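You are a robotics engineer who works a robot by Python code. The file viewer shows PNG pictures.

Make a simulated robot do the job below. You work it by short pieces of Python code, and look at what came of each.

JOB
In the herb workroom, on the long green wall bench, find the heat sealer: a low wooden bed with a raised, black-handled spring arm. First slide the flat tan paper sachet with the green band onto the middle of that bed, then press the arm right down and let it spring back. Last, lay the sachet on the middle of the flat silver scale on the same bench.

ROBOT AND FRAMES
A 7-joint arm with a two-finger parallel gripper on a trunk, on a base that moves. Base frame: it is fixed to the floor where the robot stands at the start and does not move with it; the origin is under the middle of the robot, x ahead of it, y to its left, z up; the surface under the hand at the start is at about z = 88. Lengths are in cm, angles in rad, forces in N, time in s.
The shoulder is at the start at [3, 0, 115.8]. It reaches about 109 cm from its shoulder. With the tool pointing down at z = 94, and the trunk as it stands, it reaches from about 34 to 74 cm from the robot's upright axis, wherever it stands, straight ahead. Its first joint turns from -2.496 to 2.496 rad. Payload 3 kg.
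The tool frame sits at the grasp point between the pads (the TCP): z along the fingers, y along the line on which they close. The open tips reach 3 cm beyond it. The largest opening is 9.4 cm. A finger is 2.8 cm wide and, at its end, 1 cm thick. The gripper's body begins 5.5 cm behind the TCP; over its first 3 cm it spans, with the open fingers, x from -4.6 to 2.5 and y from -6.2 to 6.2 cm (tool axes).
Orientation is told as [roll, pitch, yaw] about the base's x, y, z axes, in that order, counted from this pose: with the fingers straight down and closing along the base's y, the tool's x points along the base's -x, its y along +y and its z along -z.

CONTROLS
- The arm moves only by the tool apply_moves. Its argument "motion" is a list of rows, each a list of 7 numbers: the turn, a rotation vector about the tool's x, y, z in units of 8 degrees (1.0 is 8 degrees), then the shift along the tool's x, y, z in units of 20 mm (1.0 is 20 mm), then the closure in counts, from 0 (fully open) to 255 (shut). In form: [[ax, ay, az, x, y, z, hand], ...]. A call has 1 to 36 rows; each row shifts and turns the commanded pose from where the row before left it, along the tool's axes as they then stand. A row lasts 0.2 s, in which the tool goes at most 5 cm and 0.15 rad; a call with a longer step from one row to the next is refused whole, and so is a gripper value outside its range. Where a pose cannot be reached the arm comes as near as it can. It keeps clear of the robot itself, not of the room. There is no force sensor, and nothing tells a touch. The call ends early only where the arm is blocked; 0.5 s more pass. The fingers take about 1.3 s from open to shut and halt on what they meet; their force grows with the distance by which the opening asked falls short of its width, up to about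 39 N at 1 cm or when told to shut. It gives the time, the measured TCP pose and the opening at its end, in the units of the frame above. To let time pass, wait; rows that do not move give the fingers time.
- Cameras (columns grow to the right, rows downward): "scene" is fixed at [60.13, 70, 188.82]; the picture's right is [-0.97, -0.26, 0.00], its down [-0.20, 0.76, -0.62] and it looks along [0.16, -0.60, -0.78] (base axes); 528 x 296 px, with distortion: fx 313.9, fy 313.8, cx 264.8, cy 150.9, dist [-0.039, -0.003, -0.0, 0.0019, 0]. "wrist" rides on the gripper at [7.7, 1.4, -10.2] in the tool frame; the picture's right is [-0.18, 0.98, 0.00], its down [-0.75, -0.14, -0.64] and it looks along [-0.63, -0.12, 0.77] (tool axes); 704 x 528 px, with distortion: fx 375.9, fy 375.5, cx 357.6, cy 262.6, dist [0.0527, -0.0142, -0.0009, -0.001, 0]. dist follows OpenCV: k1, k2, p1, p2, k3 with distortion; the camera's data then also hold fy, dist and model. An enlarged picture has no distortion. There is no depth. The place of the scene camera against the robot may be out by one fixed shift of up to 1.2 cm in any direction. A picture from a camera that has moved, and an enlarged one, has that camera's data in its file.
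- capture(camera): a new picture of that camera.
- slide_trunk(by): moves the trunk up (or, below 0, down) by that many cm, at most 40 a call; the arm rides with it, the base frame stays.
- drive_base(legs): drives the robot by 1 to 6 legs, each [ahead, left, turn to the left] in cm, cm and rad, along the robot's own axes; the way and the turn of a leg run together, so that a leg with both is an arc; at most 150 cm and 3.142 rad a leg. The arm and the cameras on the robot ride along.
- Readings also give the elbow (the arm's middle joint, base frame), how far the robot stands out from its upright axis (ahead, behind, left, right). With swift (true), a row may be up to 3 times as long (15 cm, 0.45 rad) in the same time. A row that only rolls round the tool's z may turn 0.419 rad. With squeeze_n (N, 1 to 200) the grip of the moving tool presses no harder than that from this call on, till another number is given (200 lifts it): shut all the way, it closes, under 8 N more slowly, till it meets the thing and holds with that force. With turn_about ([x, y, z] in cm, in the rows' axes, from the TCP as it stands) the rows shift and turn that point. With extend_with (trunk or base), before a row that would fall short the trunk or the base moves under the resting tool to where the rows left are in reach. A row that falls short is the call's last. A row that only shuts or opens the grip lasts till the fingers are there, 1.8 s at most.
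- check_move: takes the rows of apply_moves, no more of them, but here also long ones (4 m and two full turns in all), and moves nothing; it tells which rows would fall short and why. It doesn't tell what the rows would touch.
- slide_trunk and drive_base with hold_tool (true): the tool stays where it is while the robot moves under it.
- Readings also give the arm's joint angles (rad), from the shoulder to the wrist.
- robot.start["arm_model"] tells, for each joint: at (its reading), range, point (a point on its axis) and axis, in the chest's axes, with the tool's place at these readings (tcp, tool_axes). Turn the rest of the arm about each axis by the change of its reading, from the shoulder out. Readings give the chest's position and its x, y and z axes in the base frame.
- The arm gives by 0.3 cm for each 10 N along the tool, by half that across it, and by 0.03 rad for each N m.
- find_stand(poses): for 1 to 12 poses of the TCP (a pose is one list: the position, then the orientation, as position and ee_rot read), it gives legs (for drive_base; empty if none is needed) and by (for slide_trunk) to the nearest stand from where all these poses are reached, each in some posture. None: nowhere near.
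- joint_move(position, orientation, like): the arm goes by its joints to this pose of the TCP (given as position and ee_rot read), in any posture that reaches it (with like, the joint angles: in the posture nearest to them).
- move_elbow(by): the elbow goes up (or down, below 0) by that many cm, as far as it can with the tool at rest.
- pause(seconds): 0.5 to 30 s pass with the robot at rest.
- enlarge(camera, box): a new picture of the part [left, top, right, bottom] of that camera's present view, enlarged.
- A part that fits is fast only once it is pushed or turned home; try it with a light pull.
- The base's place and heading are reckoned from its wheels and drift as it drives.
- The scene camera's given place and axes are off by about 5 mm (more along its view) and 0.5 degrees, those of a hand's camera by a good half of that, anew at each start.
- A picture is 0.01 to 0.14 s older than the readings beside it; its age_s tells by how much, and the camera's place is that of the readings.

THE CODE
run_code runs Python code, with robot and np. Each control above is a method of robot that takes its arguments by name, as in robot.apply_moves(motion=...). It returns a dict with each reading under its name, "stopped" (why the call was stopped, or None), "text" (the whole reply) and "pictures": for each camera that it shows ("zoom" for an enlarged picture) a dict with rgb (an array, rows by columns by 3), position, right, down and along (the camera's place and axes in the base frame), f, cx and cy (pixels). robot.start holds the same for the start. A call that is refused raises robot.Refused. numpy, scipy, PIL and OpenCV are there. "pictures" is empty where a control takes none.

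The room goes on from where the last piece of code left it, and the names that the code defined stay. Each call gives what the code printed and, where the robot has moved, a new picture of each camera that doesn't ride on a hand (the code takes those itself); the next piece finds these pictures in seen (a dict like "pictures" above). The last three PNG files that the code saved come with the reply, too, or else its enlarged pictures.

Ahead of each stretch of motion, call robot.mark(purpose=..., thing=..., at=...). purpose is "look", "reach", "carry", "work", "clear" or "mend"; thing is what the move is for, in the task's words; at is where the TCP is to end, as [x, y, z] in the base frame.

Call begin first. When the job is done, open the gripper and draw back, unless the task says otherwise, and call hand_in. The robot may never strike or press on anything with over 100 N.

Request:
begin()

```text
The code runs in /workdir/runs/start0.
clock: 0.0
position: [56.06, -9.62, 134.59]
ee_rot: [0.0, 0.001, -0.001]
finger_gap: 9.4
joint angles: [0.023, 0.176, 0.112, 0.267, -0.192, 0.511, -0.129]
elbow: [33.74, -6.68, 164.23]
trunk travel left (down, up): [-25.0, 14.0]
robot x, y, heading: [-0.21, 0.2, -0.0]
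stands out: [61.9, 28.7, 25.9, 25.8]
chest position: [0.43, 0.05, 124.22]
chest axes: [[1.0, 0.0, -0.0023], [0.0, 1.0, 0.0], [0.0023, 0.0, 1.0]]
at 0 s; pictures: scene
```

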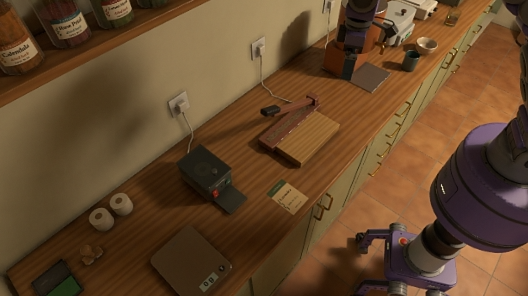

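```python
import json
from PIL import Image
def show(d):
    for k,v in d.items():
        if k=='pictures':
            for c,p in v.items():
                print(c,{a:(b if a!='rgb' else b.shape) for a,b in p.items()})
        else: print(k,v)
show(robot.start)
z=robot.enlarge(camera='scene',box=[240,80,360,220])
show(z)
Image.fromarray(z['pictures']['zoom']['rgb']).save('z1.png')
w=robot.capture(camera='wrist')
Image.fromarray(w['pictures']['wrist']['rgb']).save('w0.png')
show(w)
s=robot.capture(camera='scene')
Image.fromarray(s['pictures']['scene']['rgb']).resize((1584,888),Image.LANCZOS).save('s0.png')
```

```text
stopped None
text clock: 0.0
position: [56.06, -9.62, 134.59]
ee_rot: [0.0, 0.001, -0.001]
finger_gap: 9.4
joint angles: [0.023, 0.176, 0.112, 0.267, -0.192, 0.511, -0.129]
elbow: [33.74, -6.68, 164.23]
trunk travel left (down, up): [-25.0, 14.0]
robot x, y, heading: [-0.21, 0.2, -0.0]
stands out: [61.9, 28.7, 25.9, 25.8]
chest position: [0.43, 0.05, 124.22]
chest axes: [[1.0, 0.0, -0.0023], [0.0, 1.0, 0.0], [0.0023, 0.0, 1.0]]
clock 0.0
position [56.06, -9.62, 134.59]
ee_rot [0.0, 0.001, -0.001]
finger_gap 9.4
joint angles [0.023, 0.176, 0.112, 0.267, -0.192, 0.511, -0.129]
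elbow [33.74, -6.68, 164.23]
trunk travel left (down, up) [-25.0, 14.0]
robot x, y, heading [-0.21, 0.2, -0.0]
stands out [61.9, 28.7, 25.9, 25.8]
chest position [0.43, 0.05, 124.22]
chest axes [[1.0, 0.0, -0.0023], [0.0, 1.0, 0.0], [0.0023, 0.0, 1.0]]
scene {'position': array([ 60.13,  70.  , 188.82]), 'right': array([-0.9657, -0.2596,  0.    ]), 'down': array([-0.203 ,  0.7553, -0.6232]), 'along': array([ 0.1617, -0.6018, -0.7821]), 'f': 313.9, 'cx': 264.8, 'cy': 150.9, 'fy': 313.8, 'dist': array([-0.039 , -0.003 , -0.    ,  0.0019,  0.    ]), 'model': 'radial', 'age_s': 0.082, 'rgb': (296, 528, 3)}
wrist {'position': array([ 48.18,  -8.11, 144.76]), 'right': array([ 1.835e-01,  9.830e-01, -1.000e-04]), 'down': array([ 0.754 , -0.1406,  0.6417]), 'along': array([ 0.6308, -0.1178, -0.767 ]), 'f': 375.9, 'cx': 357.6, 'cy': 262.6, 'fy': 375.5, 'dist': array([ 0.0527, -0.0142, -0.0009, -0.001 ,  0.    ]), 'model': 'radial', 'age_s': 0.067, 'rgb': (528, 704, 3)}
arm_model {'at': [0.02234, 0.17593, 0.11135, 0.26721, -0.19199, 0.51121, -0.12915], 'range': [[-2.46091, 2.46091], [-0.41888, 0.64577], [-0.62832, 0.62832], [-0.29671, 0.64577], [-2.86234, 2.86234], [-0.68068, 0.68068], [-3.00197, 3.00197]], 'point': [[2.73, 0.0, -8.41], [6.22, -0.07, 13.21], [13.02, -0.98, 24.98], [33.44, -6.75, 40.13], [40.2, -7.62, 39.9], [55.35, -9.58, 30.23], [55.37, -9.58, 24.23]], 'axis': [[0.0023, 0.0, -1.0], [0.067, 2.9993, 0.0001], [1.7298, -0.0386, -1.0031], [0.5304, 3.8902, 0.7647], [0.9911, -0.1285, -0.0335], [0.3859, 2.9751, 0.0014], [0.0036, 0.0, -1.0]], 'slides': [False, False, False, False, False, False, False], 'tcp': [55.42, -9.58, 10.73], 'tool_axes': [[-1.0, -0.0002, -0.0036], [-0.0002, 1.0, 0.0], [0.0036, 0.0, -1.0]]}
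stopped None
text 2.11 times; it has an f, cx and cy of its own
2.11 times; it has an f, cx and cy of its own 
zoom {'position': array([ 60.13,  70.  , 188.82]), 'right': array([-0.9657, -0.2596,  0.    ]), 'down': array([-0.203 ,  0.7553, -0.6232]), 'along': array([ 0.1617, -0.6018, -0.7821]), 'f': 661.1, 'cx': 189.5, 'cy': 149.9, 'age_s': 0.082, 'rgb': (296, 528, 3)}
stopped None
text taken
taken 
wrist {'position': array([ 48.18,  -8.11, 144.76]), 'right': array([ 1.835e-01,  9.830e-01, -1.000e-04]), 'down': array([ 0.754 , -0.1406,  0.6417]), 'along': array([ 0.6308, -0.1178, -0.767 ]), 'f': 375.9, 'cx': 357.6, 'cy': 262.6, 'fy': 375.5, 'dist': array([ 0.0527, -0.0142, -0.0009, -0.001 ,  0.    ]), 'model': 'radial', 'age_s': 0.067, 'rgb': (528, 704, 3)}
at 0 s; pictures: z1.png, w0.png, s0.png
```

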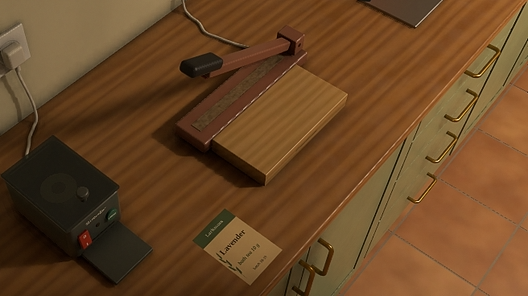

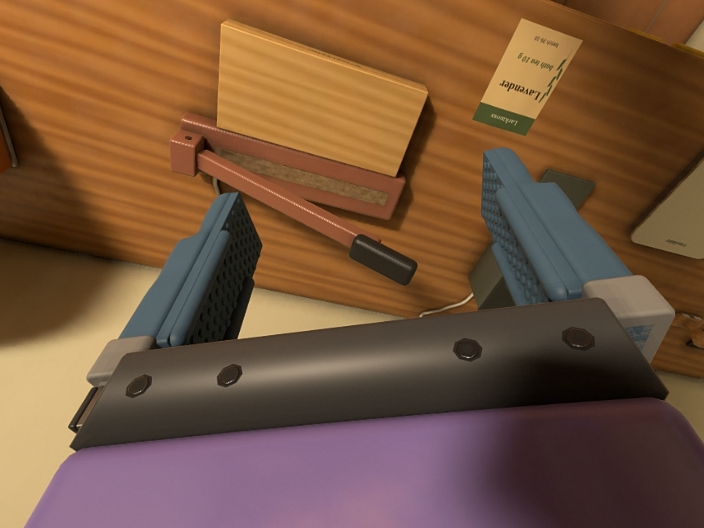

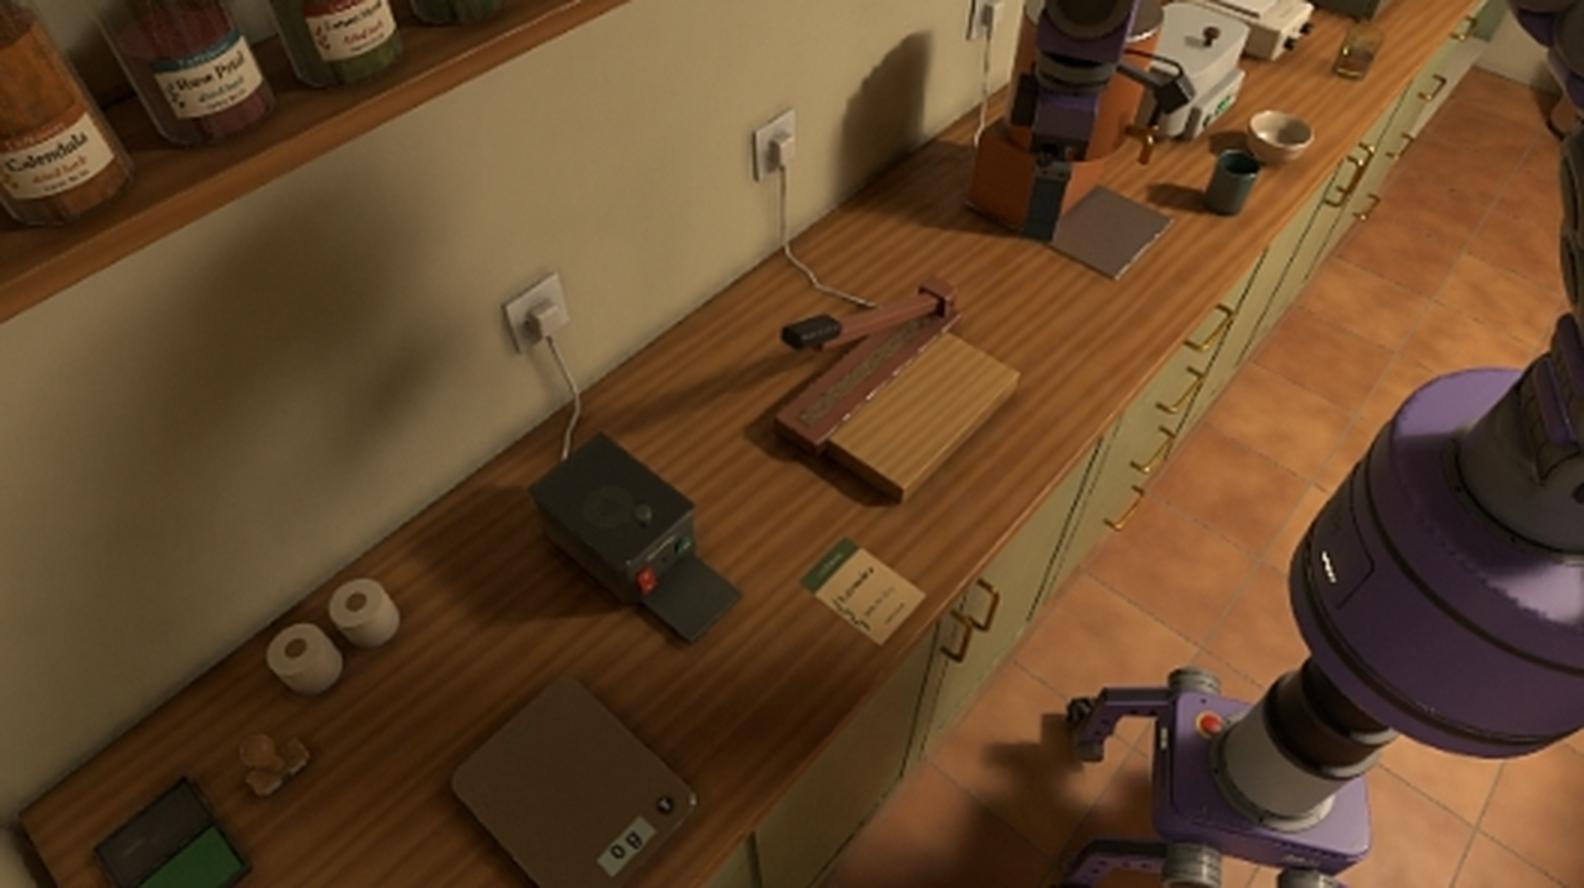

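```python
import cv2
P={}
def zoom(cam,box,name,scale=2):
    z=robot.enlarge(camera=cam,box=box)['pictures']['zoom']
    P[name]=dict(z); P[name]['scale']=scale
    im=Image.fromarray(z['rgb']); im=im.resize((int(im.width*scale),int(im.height*scale)),Image.LANCZOS); im.save(name+'.png')
    print(name,z['f'],z['cx'],z['cy'],im.size)
    return z
def cap(cam,name,scale=2):
    z=robot.capture(camera=cam)['pictures'][cam]
    P[name]=dict(z); P[name]['scale']=scale
    im=Image.fromarray(z['rgb']); im=im.resize((int(im.width*scale),int(im.height*scale)),Image.LANCZOS); im.save(name+'.png')
    return z
def ray(name,u,v):
    p=P[name]; s=p['scale']
    u=(u+0.5)/s-0.5; v=(v+0.5)/s-0.5
    if 'dist' in p:
        K=np.array([[p['f'],0,p['cx']],[0,p['fy'],p['cy']],[0,0,1]])
        x,y=cv2.undistortPoints(np.array([[[u,v]]],float),K,np.array(p['dist']))[0,0]
    else:
        x=(u-p['cx'])/p['f']; y=(v-p['cy'])/p['f']
    d=p['right']*x+p['down']*y+p['along']
    return np.array(p['position']),d/np.linalg.norm(d)
def onz(name,u,v,z):
    o,d=ray(name,u,v); return o+d*(z-o[2])/d[2]
def tri(*obs):
    A=np.zeros((3,3));b=np.zeros(3);R=[]
    for n,u,v in obs:
        o,d=ray(n,u,v);M=np.eye(3)-np.outer(d,d);A+=M;b+=M@o;R.append((o,M))
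    x=np.linalg.solve(A,b)
    return x.round(2),[round(float(np.linalg.norm(M@(x-o))),2) for o,M in R]
def proj(name,X):
    p=P[name]; s=p['scale']
    d=np.array(X,float)-p['position']
    c=np.array([d@p['right'],d@p['down'],d@p['along']])
    if 'dist' in p:
        K=np.array([[p['f'],0,p['cx']],[0,p['fy'],p['cy']],[0,0,1]])
        u,v=cv2.projectPoints(c[None],np.zeros(3),np.zeros(3),K,np.array(p['dist']))[0][0,0]
    else:
        u=p['cx']+p['f']*c[0]/c[2]; v=p['cy']+p['f']*c[1]/c[2]
    return np.array([(u+0.5)*s-0.5,(v+0.5)*s-0.5])
zoom('scene',[250,170,330,220],'s_sach',2.5)
zoom('scene',[240,85,350,172],'s_seal',2.5)
zoom('scene',[130,215,250,296],'s_scale',2.5)
```

```text
s_sach 1851.5 115.0 -112.8 (1320, 740)
s_seal 1064.0 161.2 224.3 (1320, 740)
s_scale 1111.2 533.8 -227.5 (1320, 740)
at 0 s; pictures: s_sach.png, s_seal.png, s_scale.png
```

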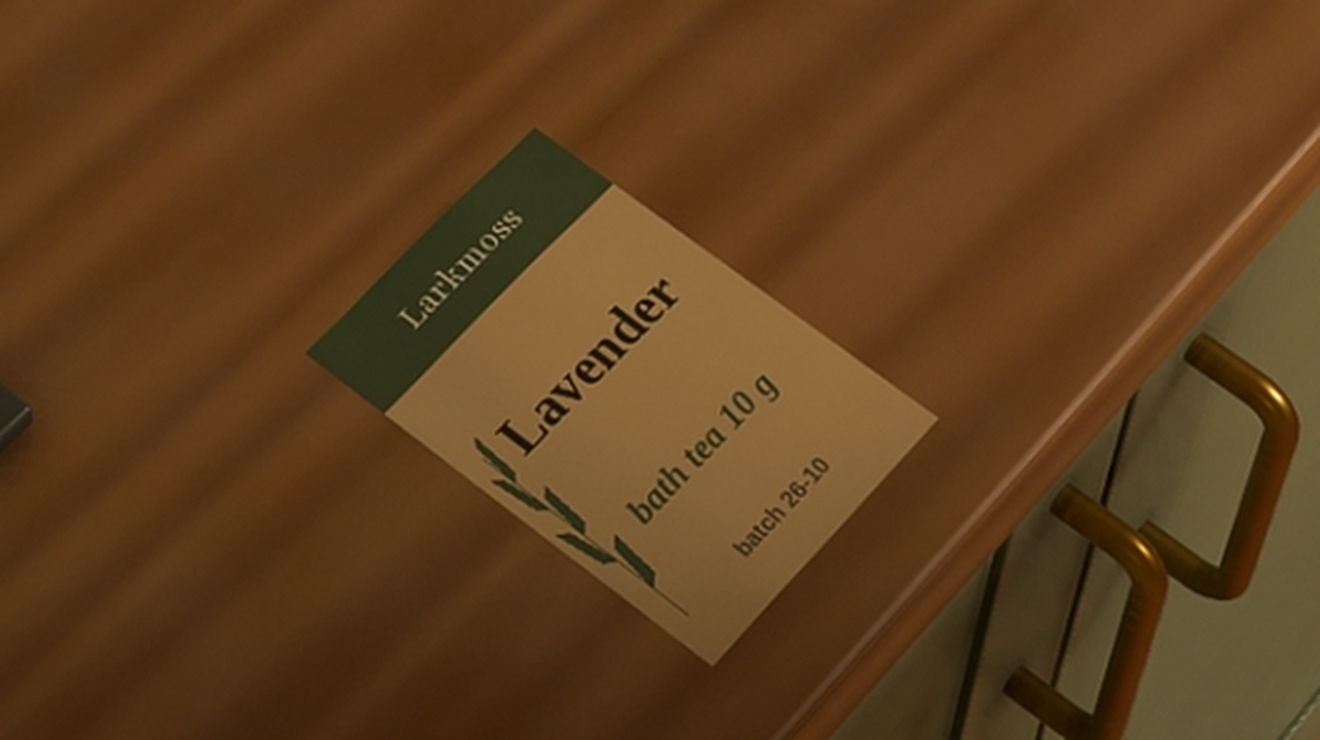

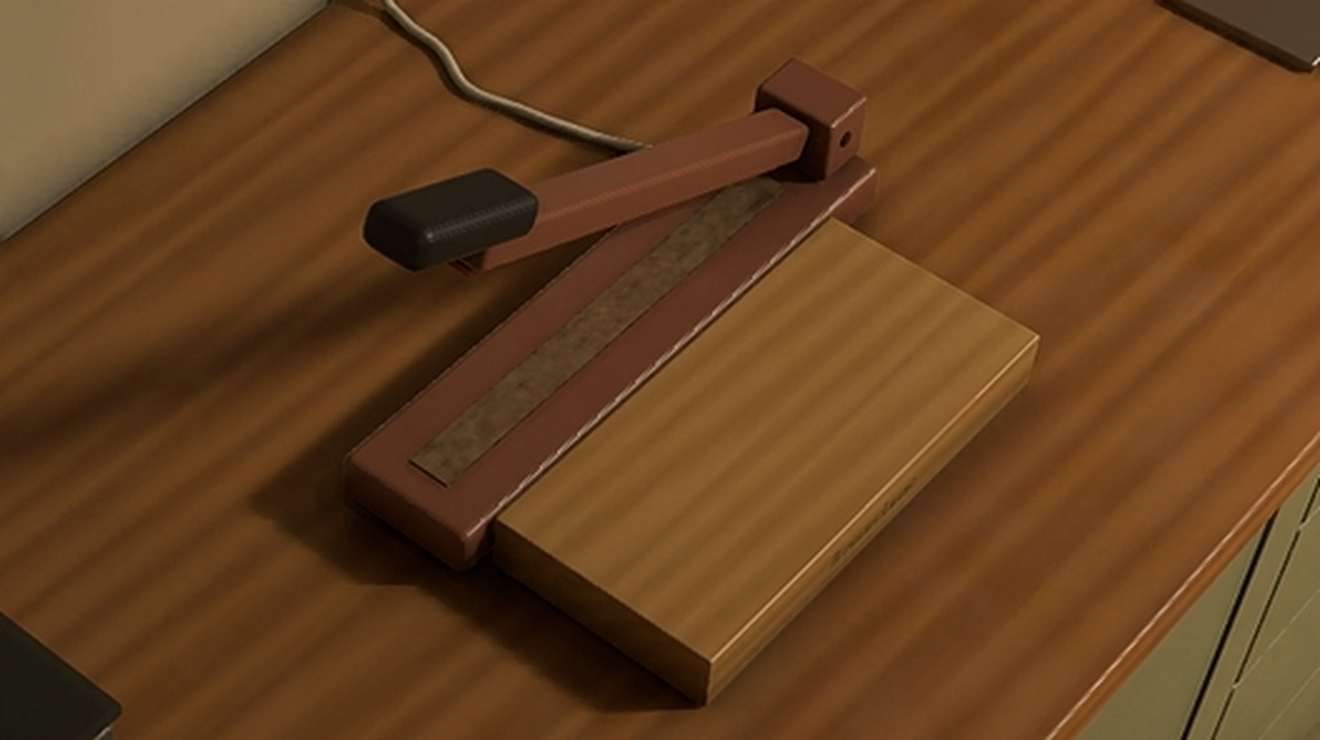

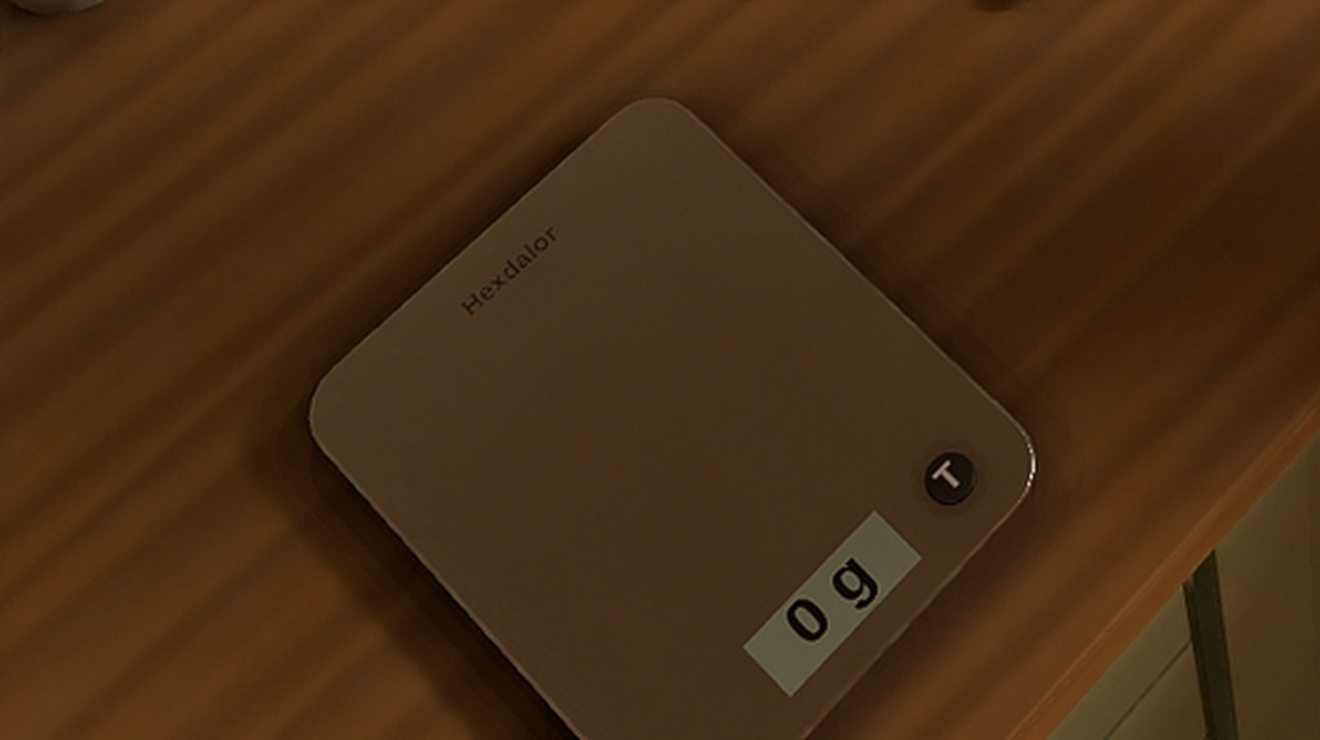

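```python
zoom('wrist',[440,0,640,150],'w_sach',2)
zoom('wrist',[150,0,470,300],'w_seal',2)
zoom('wrist',[520,120,704,300],'w_scale',2)
```

```text
w_sach 1342.7 -283.9 916.1 (1408, 1050)
w_seal 670.8 434.3 457.9 (1408, 1050)
w_scale 1110.2 -337.2 414.9 (1408, 1050)
at 0 s; pictures: w_sach.png, w_seal.png, w_scale.png
```

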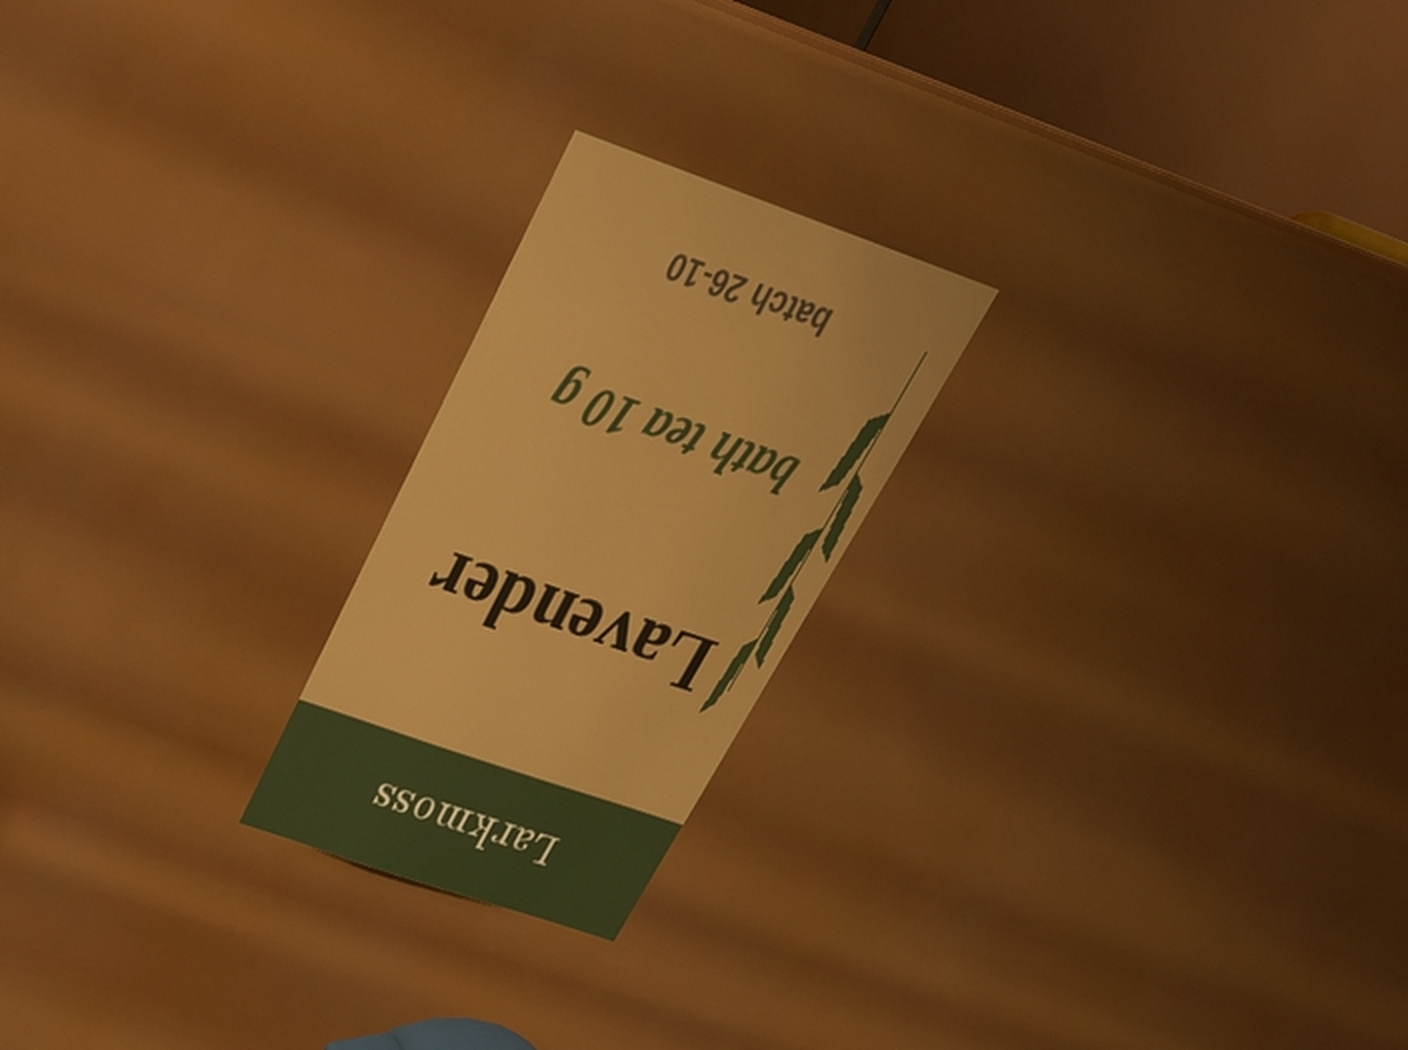

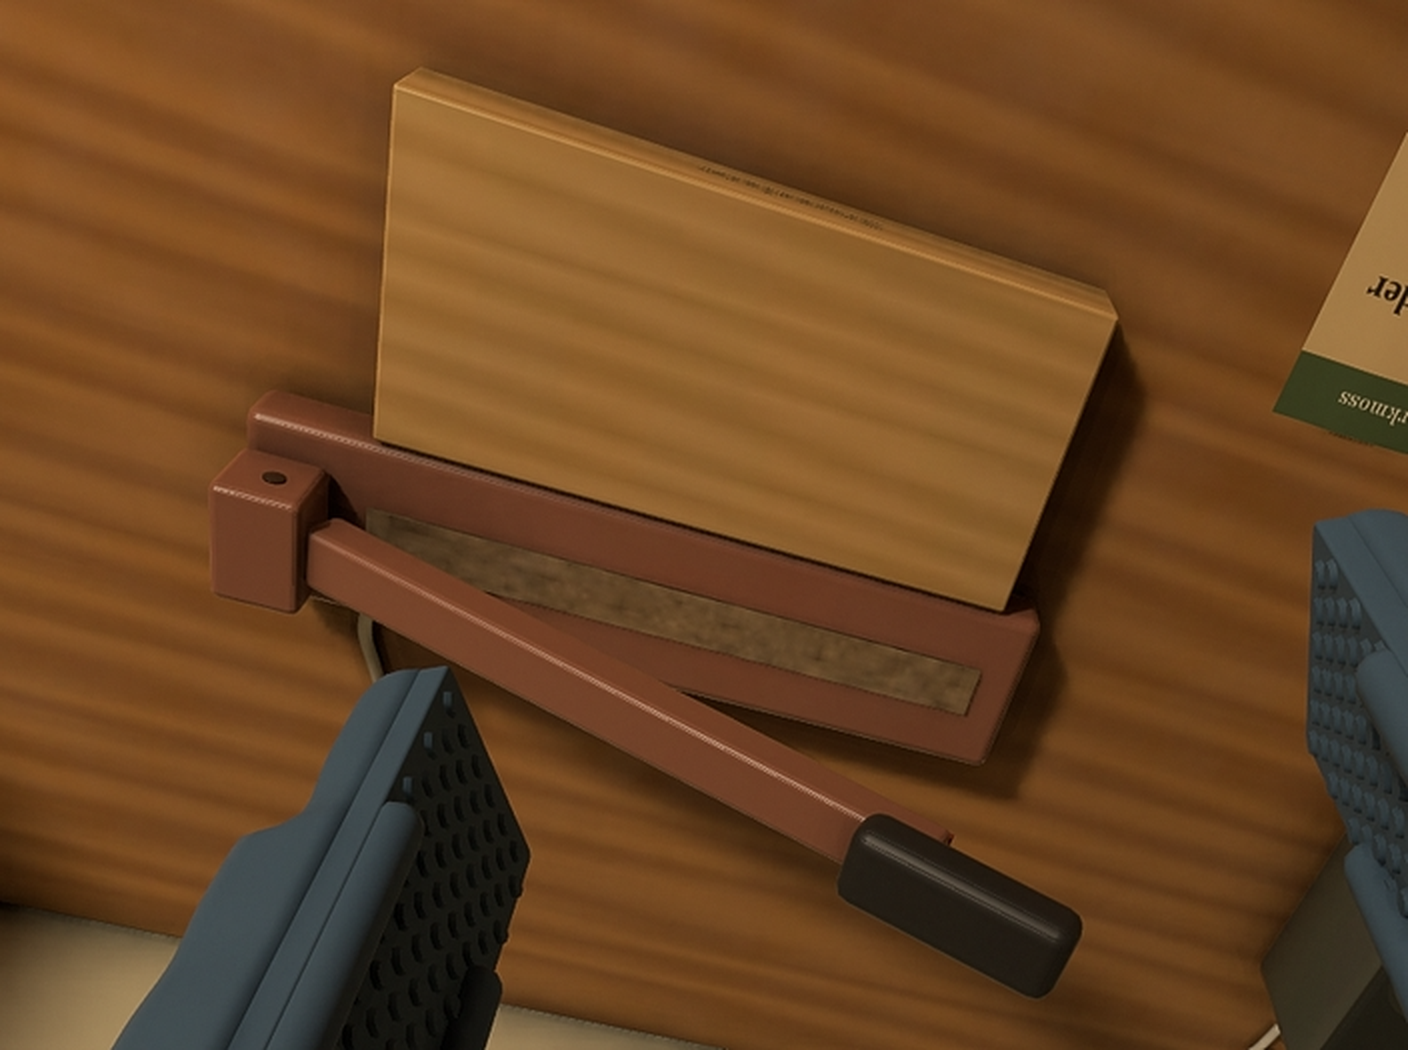

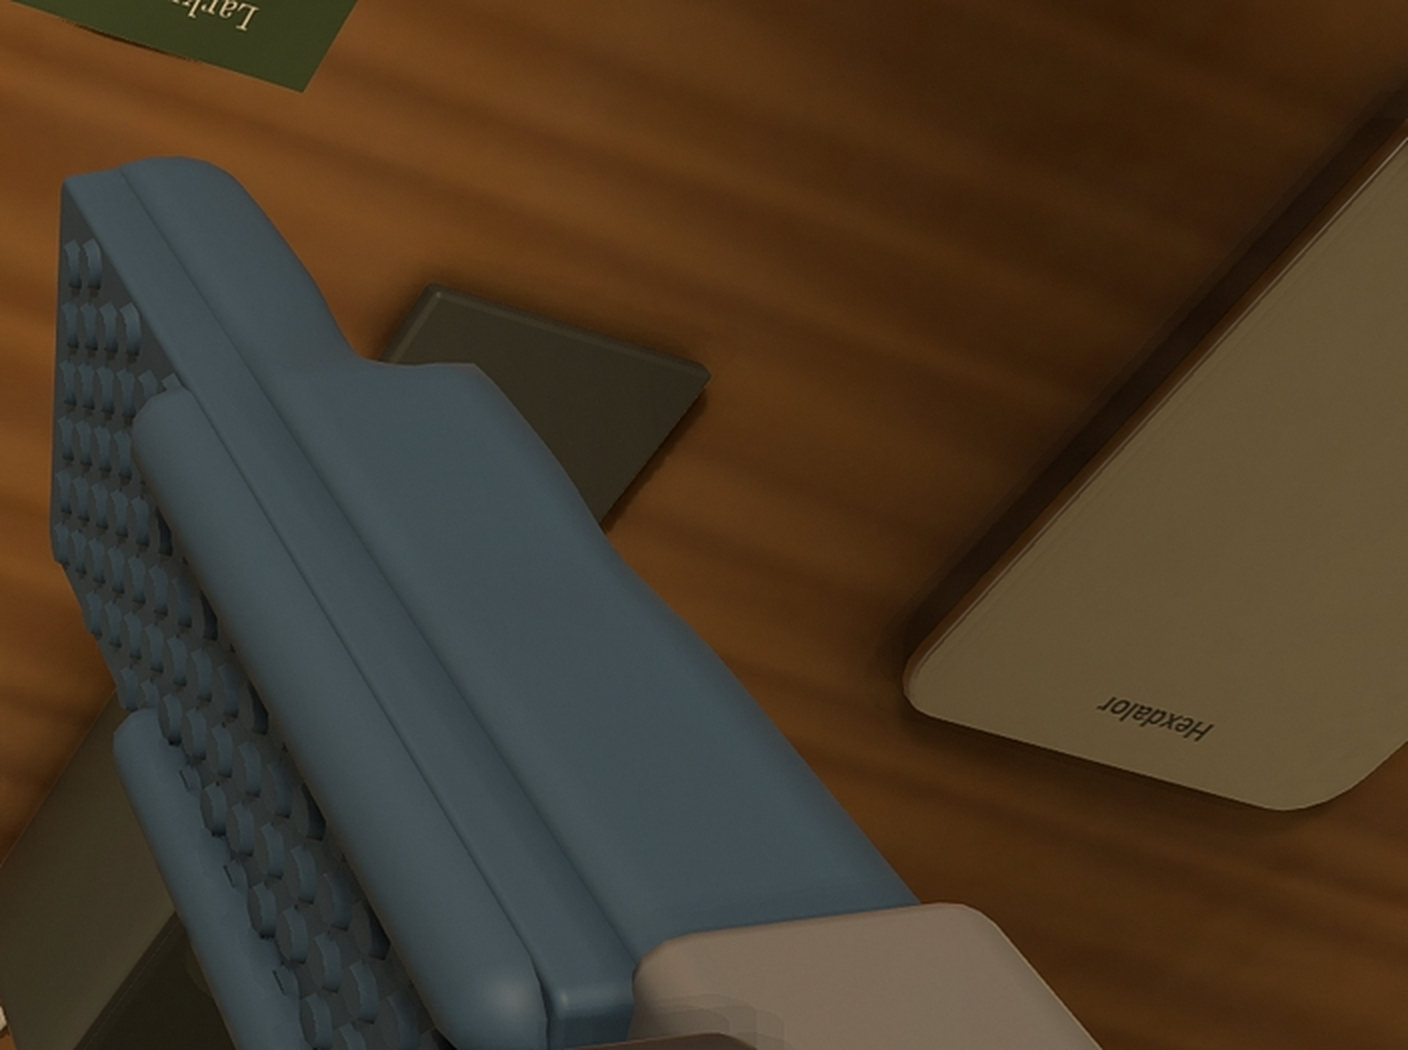

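```python
S=dict(A=((535,128),(241,822)),B=((307,352),(614,940)),C=((713,666),(999,290)),D=((938,418),(575,130)),gA=((613,183),(300,699)),gB=((386,412),(682,825)))
for k,(a,b) in S.items(): print(k,tri(('s_sach',*a),('w_sach',*b)))
B=dict(b1=((833,216),(374,437)),b2=((1039,336),(396,86)),b3=((710,660),(1117,318)),b4=((496,518),(1004,610)),b3low=((706,704),(1106,290)),b2low=((1032,378),(420,68)),
 st1=((447,486),(980,670)),st2=((410,461),(966,715)),piv=((846,139),(274,478)),h=((450,205),(960,915)),st3=((783,187),(370,508)))
for k,(a,b) in B.items(): print(k,tri(('s_seal',*a),('w_seal',*b)))
print('H',tri(('s_scale',468,307),('w_scale',1205,730)),'r',tri(('s_scale',553,235),('w_scale',1103,705)))
```

```text
A (array([70.83,  4.62, 88.84]), [0.34, 0.34])
B (array([74.85, 12.49, 88.71]), [0.3, 0.3])
C (array([63.4 , 18.28, 88.82]), [0.21, 0.21])
D (array([59.38, 10.35, 88.99]), [0.24, 0.24])
gA (array([68.52,  5.76, 88.9 ]), [0.33, 0.33])
gB (array([72.54, 13.64, 88.75]), [0.28, 0.28])
b1 (array([ 63.99, -30.7 ,  93.19]), [0.62, 0.62])
b2 (array([ 52.97, -24.79,  93.68]), [0.44, 0.44])
b3 (array([64.87, -1.95, 92.6 ]), [0.42, 0.42])
b4 (array([76.11, -7.54, 92.33]), [0.51, 0.51])
b3low (array([64.76, -1.9 , 89.34]), [0.41, 0.41])
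b2low (array([ 52.82, -24.67,  90.85]), [0.39, 0.39])
st1 (array([78.87, -8.94, 92.2 ]), [0.5, 0.5])
st2 (array([80.95, -9.87, 92.34]), [0.49, 0.49])
piv (array([ 64.16, -34.24,  95.24]), [0.64, 0.64])
h (array([ 79.42, -10.83, 108.35]), [0.65, 0.65])
st3 (array([ 66.78, -32.21,  93.02]), [0.71, 0.71])
H (array([100.26,  41.52,  89.92]), [0.22, 0.22]) r (array([98.57, 38.14, 89.86]), [0.12, 0.12])
at 0 s; pictures: none, as the robot has not moved
```

```python
zoom('wrist',[460,85,560,160],'w_s1',2)
zoom('wrist',[500,0,600,75],'w_s2',2)
zoom('scene',[262,185,312,217],'s_s1',2.5)
```

```text
w_s1 2656.4 -709.3 1238.1 (1408, 1050)
w_s2 2694.2 -991.9 1833.3 (1408, 1050)
s_s1 2891.6 59.3 -314.6 (1320, 740)
at 0 s; pictures: w_s1.png, w_s2.png, s_s1.png
```

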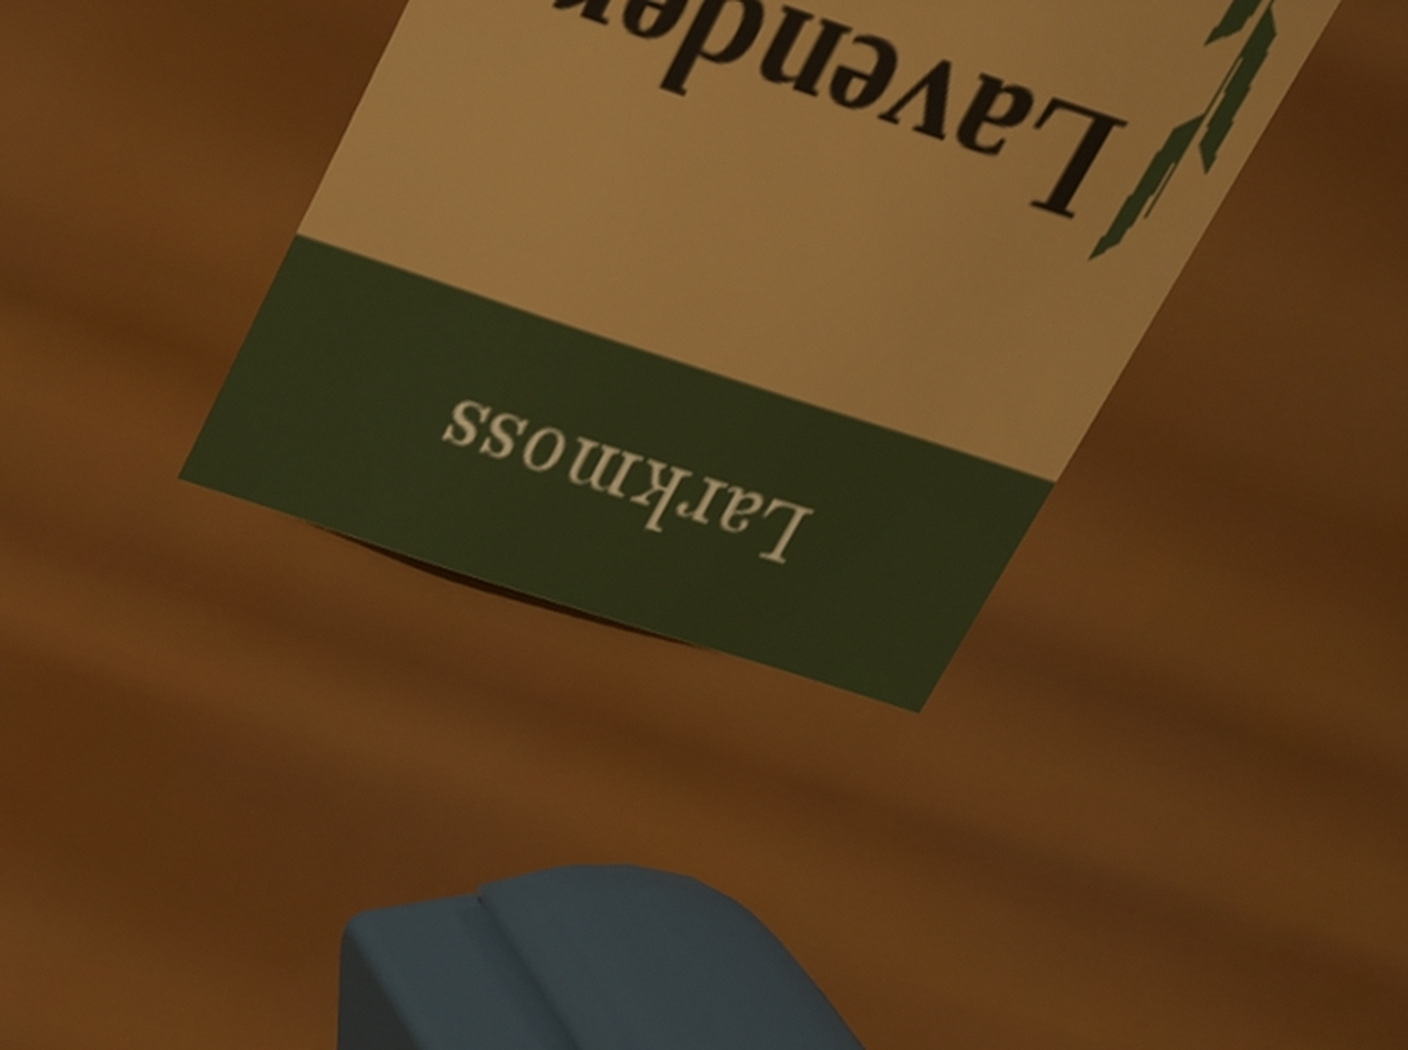

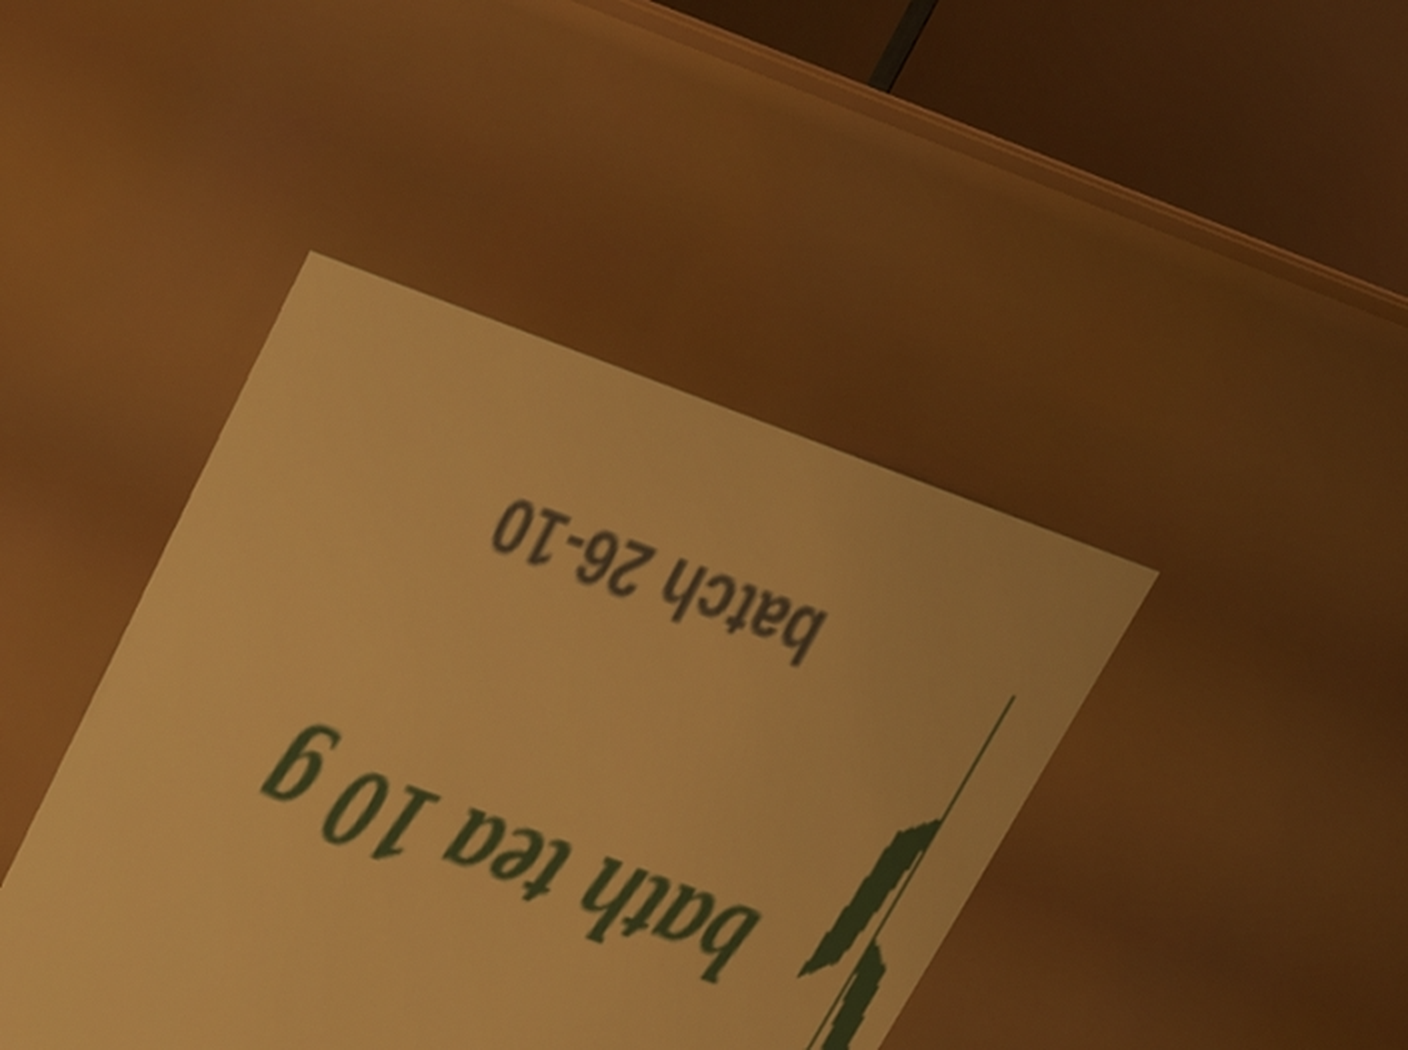

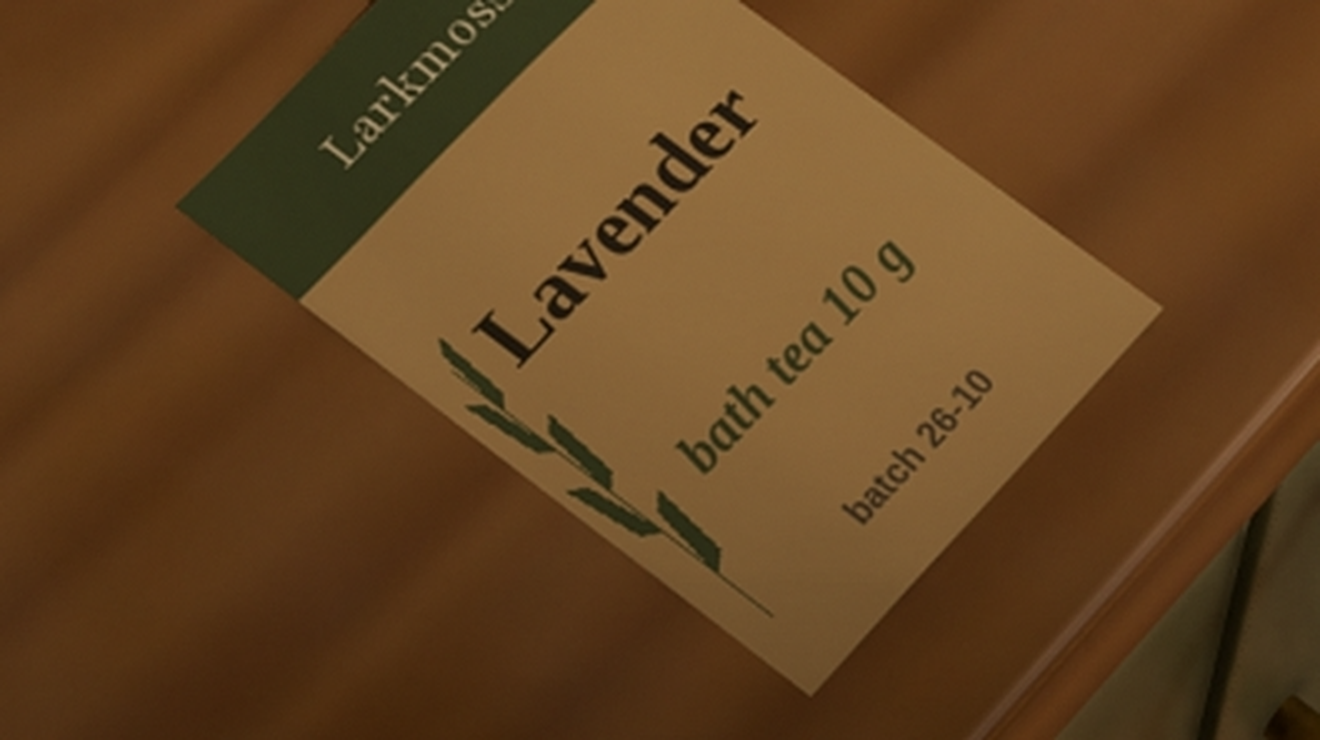

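```python
cap('scene','s0',3); cap('wrist','w0',2)
th=-0.468
U=np.array([np.cos(th),np.sin(th),0]);V=np.array([-np.sin(th),np.cos(th),0])
uv=lambda p:np.array([p[:2]@U[:2],p[:2]@V[:2],p[2]]).round(1)
print('bench edge',[uv(onz('s0',*p,88)) for p in [(760,812),(1000,562),(1270,235)]])
print('wall',[uv(onz('s0',*p,88)) for p in [(25,800),(500,445),(780,255)]])
print('base leg',[ (onz('s0',*p,6).round(1),uv(onz('s0',*p,6))) for p in [(1070,715),(1085,755),(1065,880)]])
print('plinth',[uv(onz('s0',*p,0)) for p in [(850,850),(1100,560)]])
for z in (125,135,145,155):
    print('shelf',z,[uv(onz('s0',*p,z)) for p in [(0,322),(622,0),(0,225)]])
print('scale',[ (onz('s_scale',*p,89.9).round(1),uv(onz('s_scale',*p,89.9))) for p in [(660,78),(290,415),(1055,462),(948,478),(832,603)]])
print('printer',[uv(onz('s0',*p,100)) for p in [(600,435),(530,490),(625,570),(693,505)]])
poses=[[67.1,11.4,91.2,0,0,th],[64.5,-16.2,94.5,0,0,th],[79.4,-10.8,113,0,0,th],[81,-8,99,0,0,th],[92,43,93,0,0,th]]
r=robot.find_stand(poses=poses);print(r['text'])
```

```text
bench edge [array([46.2, 68.3, 88. ]), array([45. , 25.6, 88. ]), array([ 47.4, -59.5,  88. ])]
wall [array([106.2, 122.1,  88. ]), array([107.2,  56. ,  88. ]), array([105.6,   0.2,  88. ])]
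base leg [(array([ 26.1, -19.3,   6. ]), array([32. , -5.4,  6. ])), (array([ 22.5, -11.6,   6. ]), array([25.3, -0.2,  6. ])), (array([24.1, 13.3,  6. ]), array([15.6, 22.8,  6. ]))]
plinth [array([49.4, 43.4,  0. ]), array([ 47.6, -46.5,   0. ])]
shelf 125 [array([127.8,  93. , 125. ]), array([130.1,   6.4, 125. ]), array([145. ,  87.1, 125. ])]
shelf 135 [array([111.2,  92.5, 135. ]), array([113.2,  19.4, 135. ]), array([125.7,  87.5, 135. ])]
shelf 145 [array([ 94.6,  91.9, 145. ]), array([ 96.2,  32.5, 145. ]), array([106.5,  87.9, 145. ])]
shelf 155 [array([ 78.1,  91.4, 155. ]), array([ 79.3,  45.5, 155. ]), array([ 87.2,  88.3, 155. ])]
scale [(array([97.4, 31.3, 89.9]), array([72.8, 71.8, 89.9])), (array([104.8,  46.6,  89.9]), array([72.5, 88.9, 89.9])), (array([78.1, 41.1, 89.9]), array([51.1, 71.9, 89.9])), (array([81.5, 42.6, 89.9]), array([53.5, 74.8, 89.9])), (array([83.9, 47.6, 89.9]), array([53.4, 80.3, 89.9]))]
printer [array([ 89.2,  50.7, 100. ]), array([ 88.9,  61.8, 100. ]), array([ 72.4,  61.6, 100. ]), array([ 73.1,  50.4, 100. ])]
legs: [[22.5, 15.0, 0.0]]
by: 0.0
at 0 s; pictures: scene, s0.png, w0.png
```

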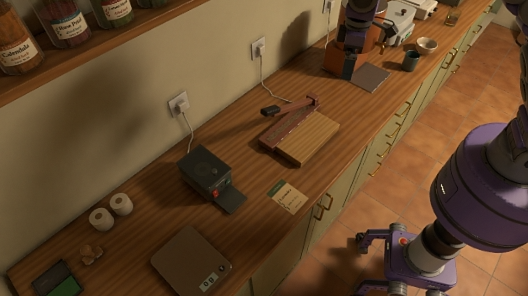

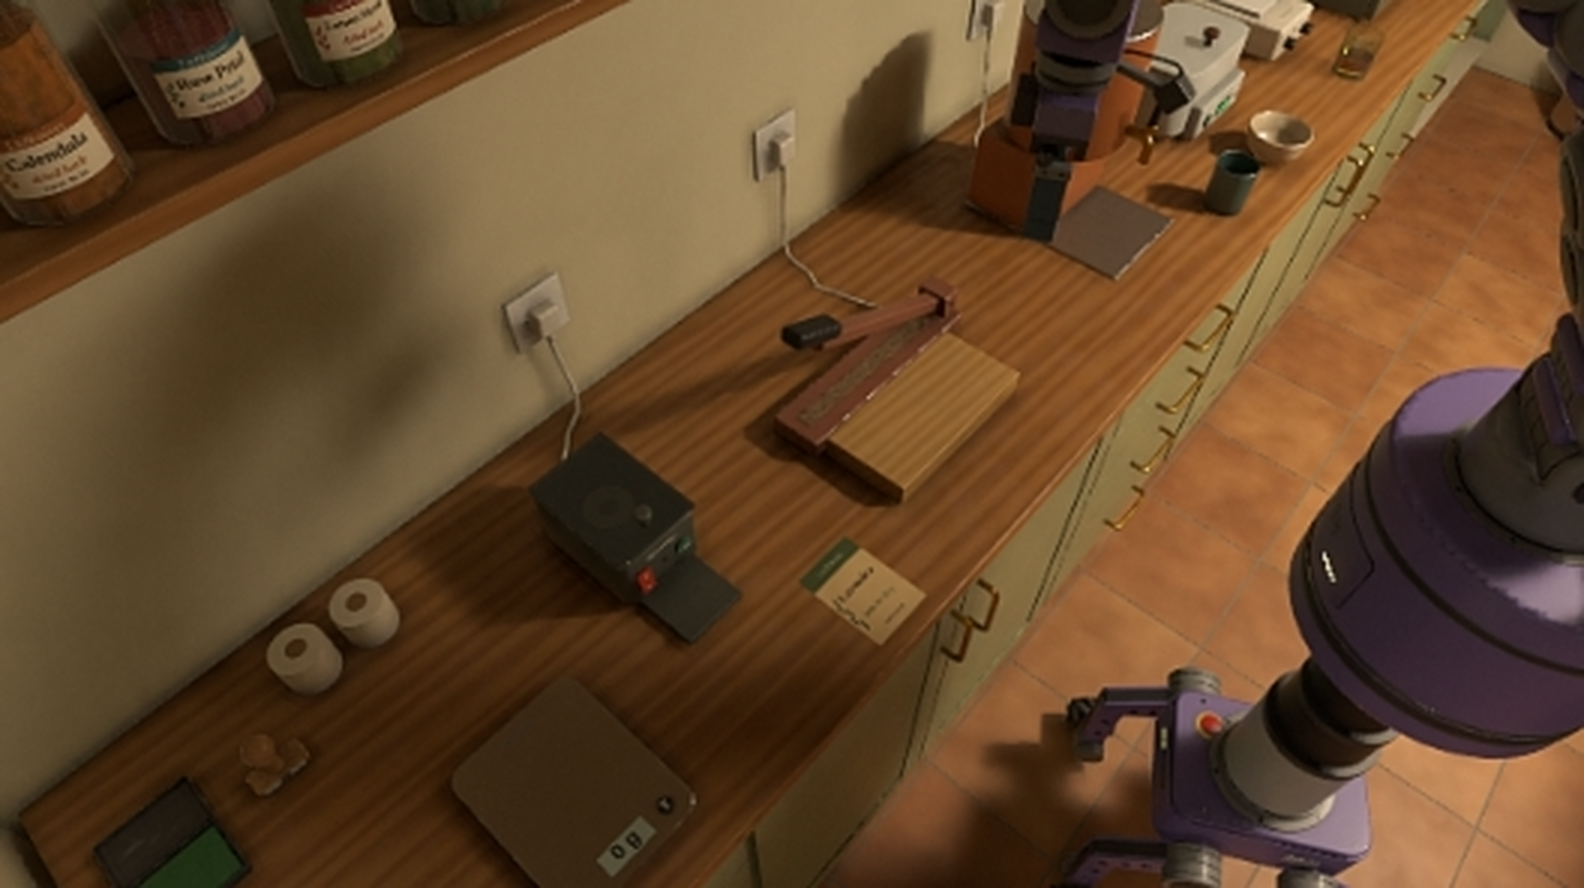

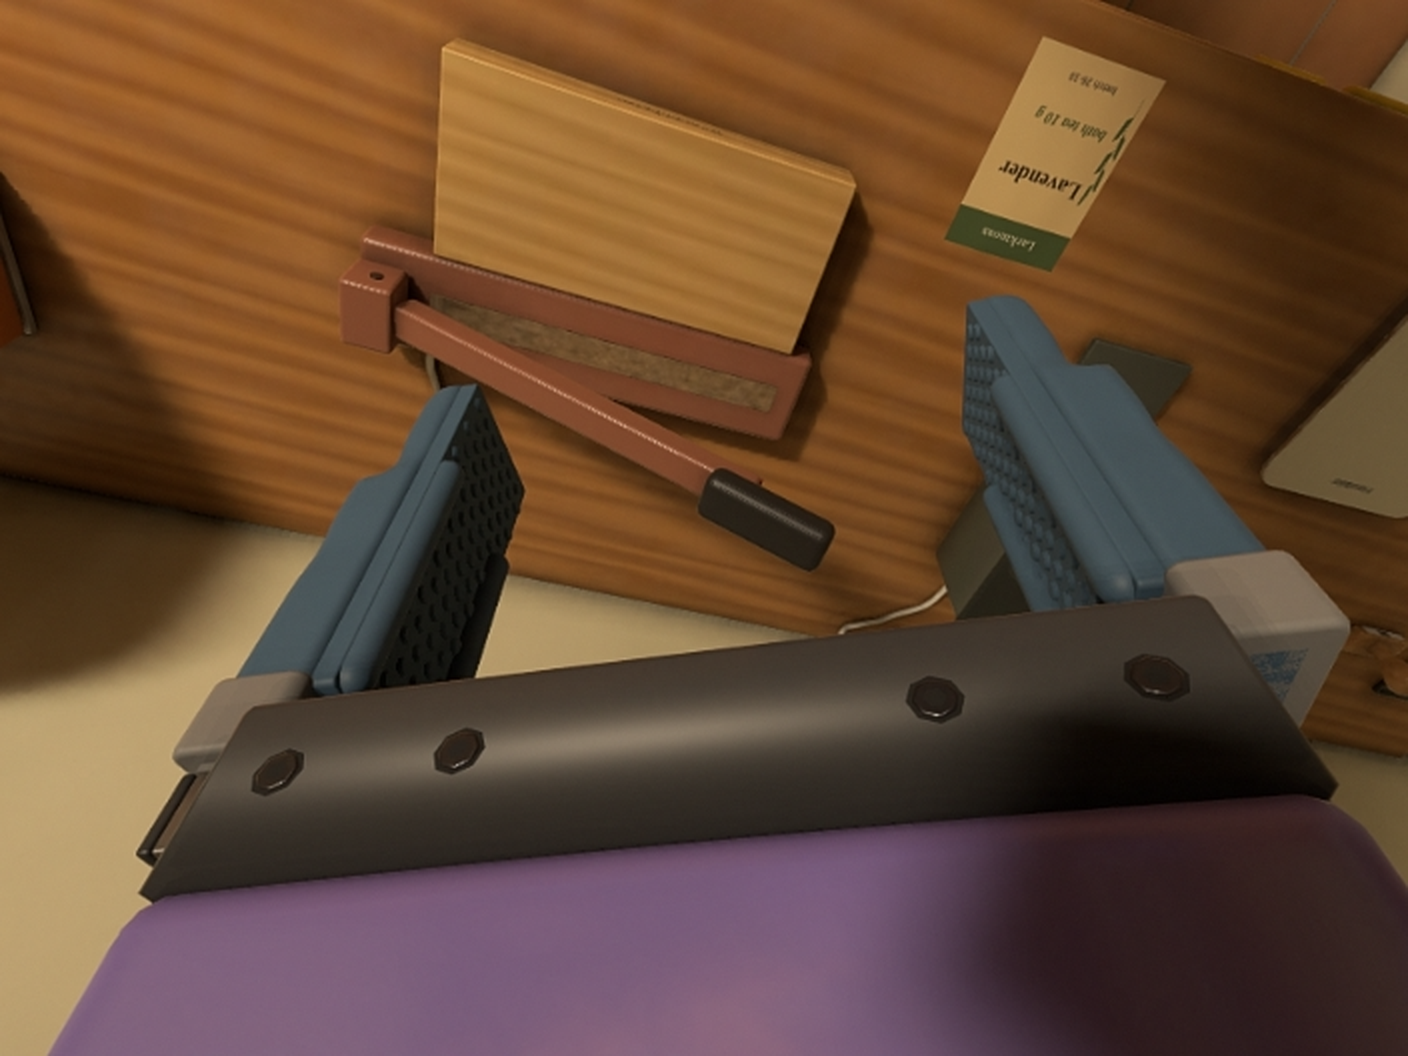

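```python
from scipy.spatial.transform import Rotation as Rot
from scipy.optimize import least_squares
R0=np.diag([-1.,1,-1])
def Rof(e): return Rot.from_euler('xyz',e).as_matrix()@R0
def W(u,v,z): return U*u+V*v+np.array([0,0,z])
last=robot.start
def brief(r):
    print({k:r[k] for k in ('clock','position','ee_rot','finger_gap','stopped','robot x, y, heading','joint angles','elbow') if k in r}, 'uv',uv(np.array(r['position'])))
d=W(8,42,0)[:2]-np.array([-0.21,0.2])
Vm=np.array([[np.sin(th),-(1-np.cos(th))],[1-np.cos(th),np.sin(th)]])/th
leg=np.linalg.solve(Vm,d);print(leg)
robot.mark(purpose='reach',thing='tan paper sachet',at=W(64.3,32.2,134.6).round(1).tolist())
last=robot.drive_base(legs=[[float(leg[0]),float(leg[1]),th]])
print(last['text'])
cap('wrist','w1',2)
```

```text
[17.9344012  39.21140678]
clock: 3.0
position: [72.88, 0.15, 134.58]
ee_rot: [0.003, 0.001, -0.45]
finger_gap: 9.4
joint angles: [0.023, 0.176, 0.112, 0.267, -0.192, 0.511, -0.129]
elbow: [54.43, 12.86, 164.3]
trunk travel left (down, up): [-25.0, 14.0]
robot x, y, heading: [26.77, 33.83, -0.452]
stands out: [62.0, 28.8, 25.4, 25.9]
chest position: [26.95, 33.2, 124.21]
chest axes: [[0.8998, -0.4362, -0.0026], [0.4362, 0.8998, 0.0037], [0.0007, -0.0044, 1.0]]
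at 3 s; pictures: scene, w1.png
```

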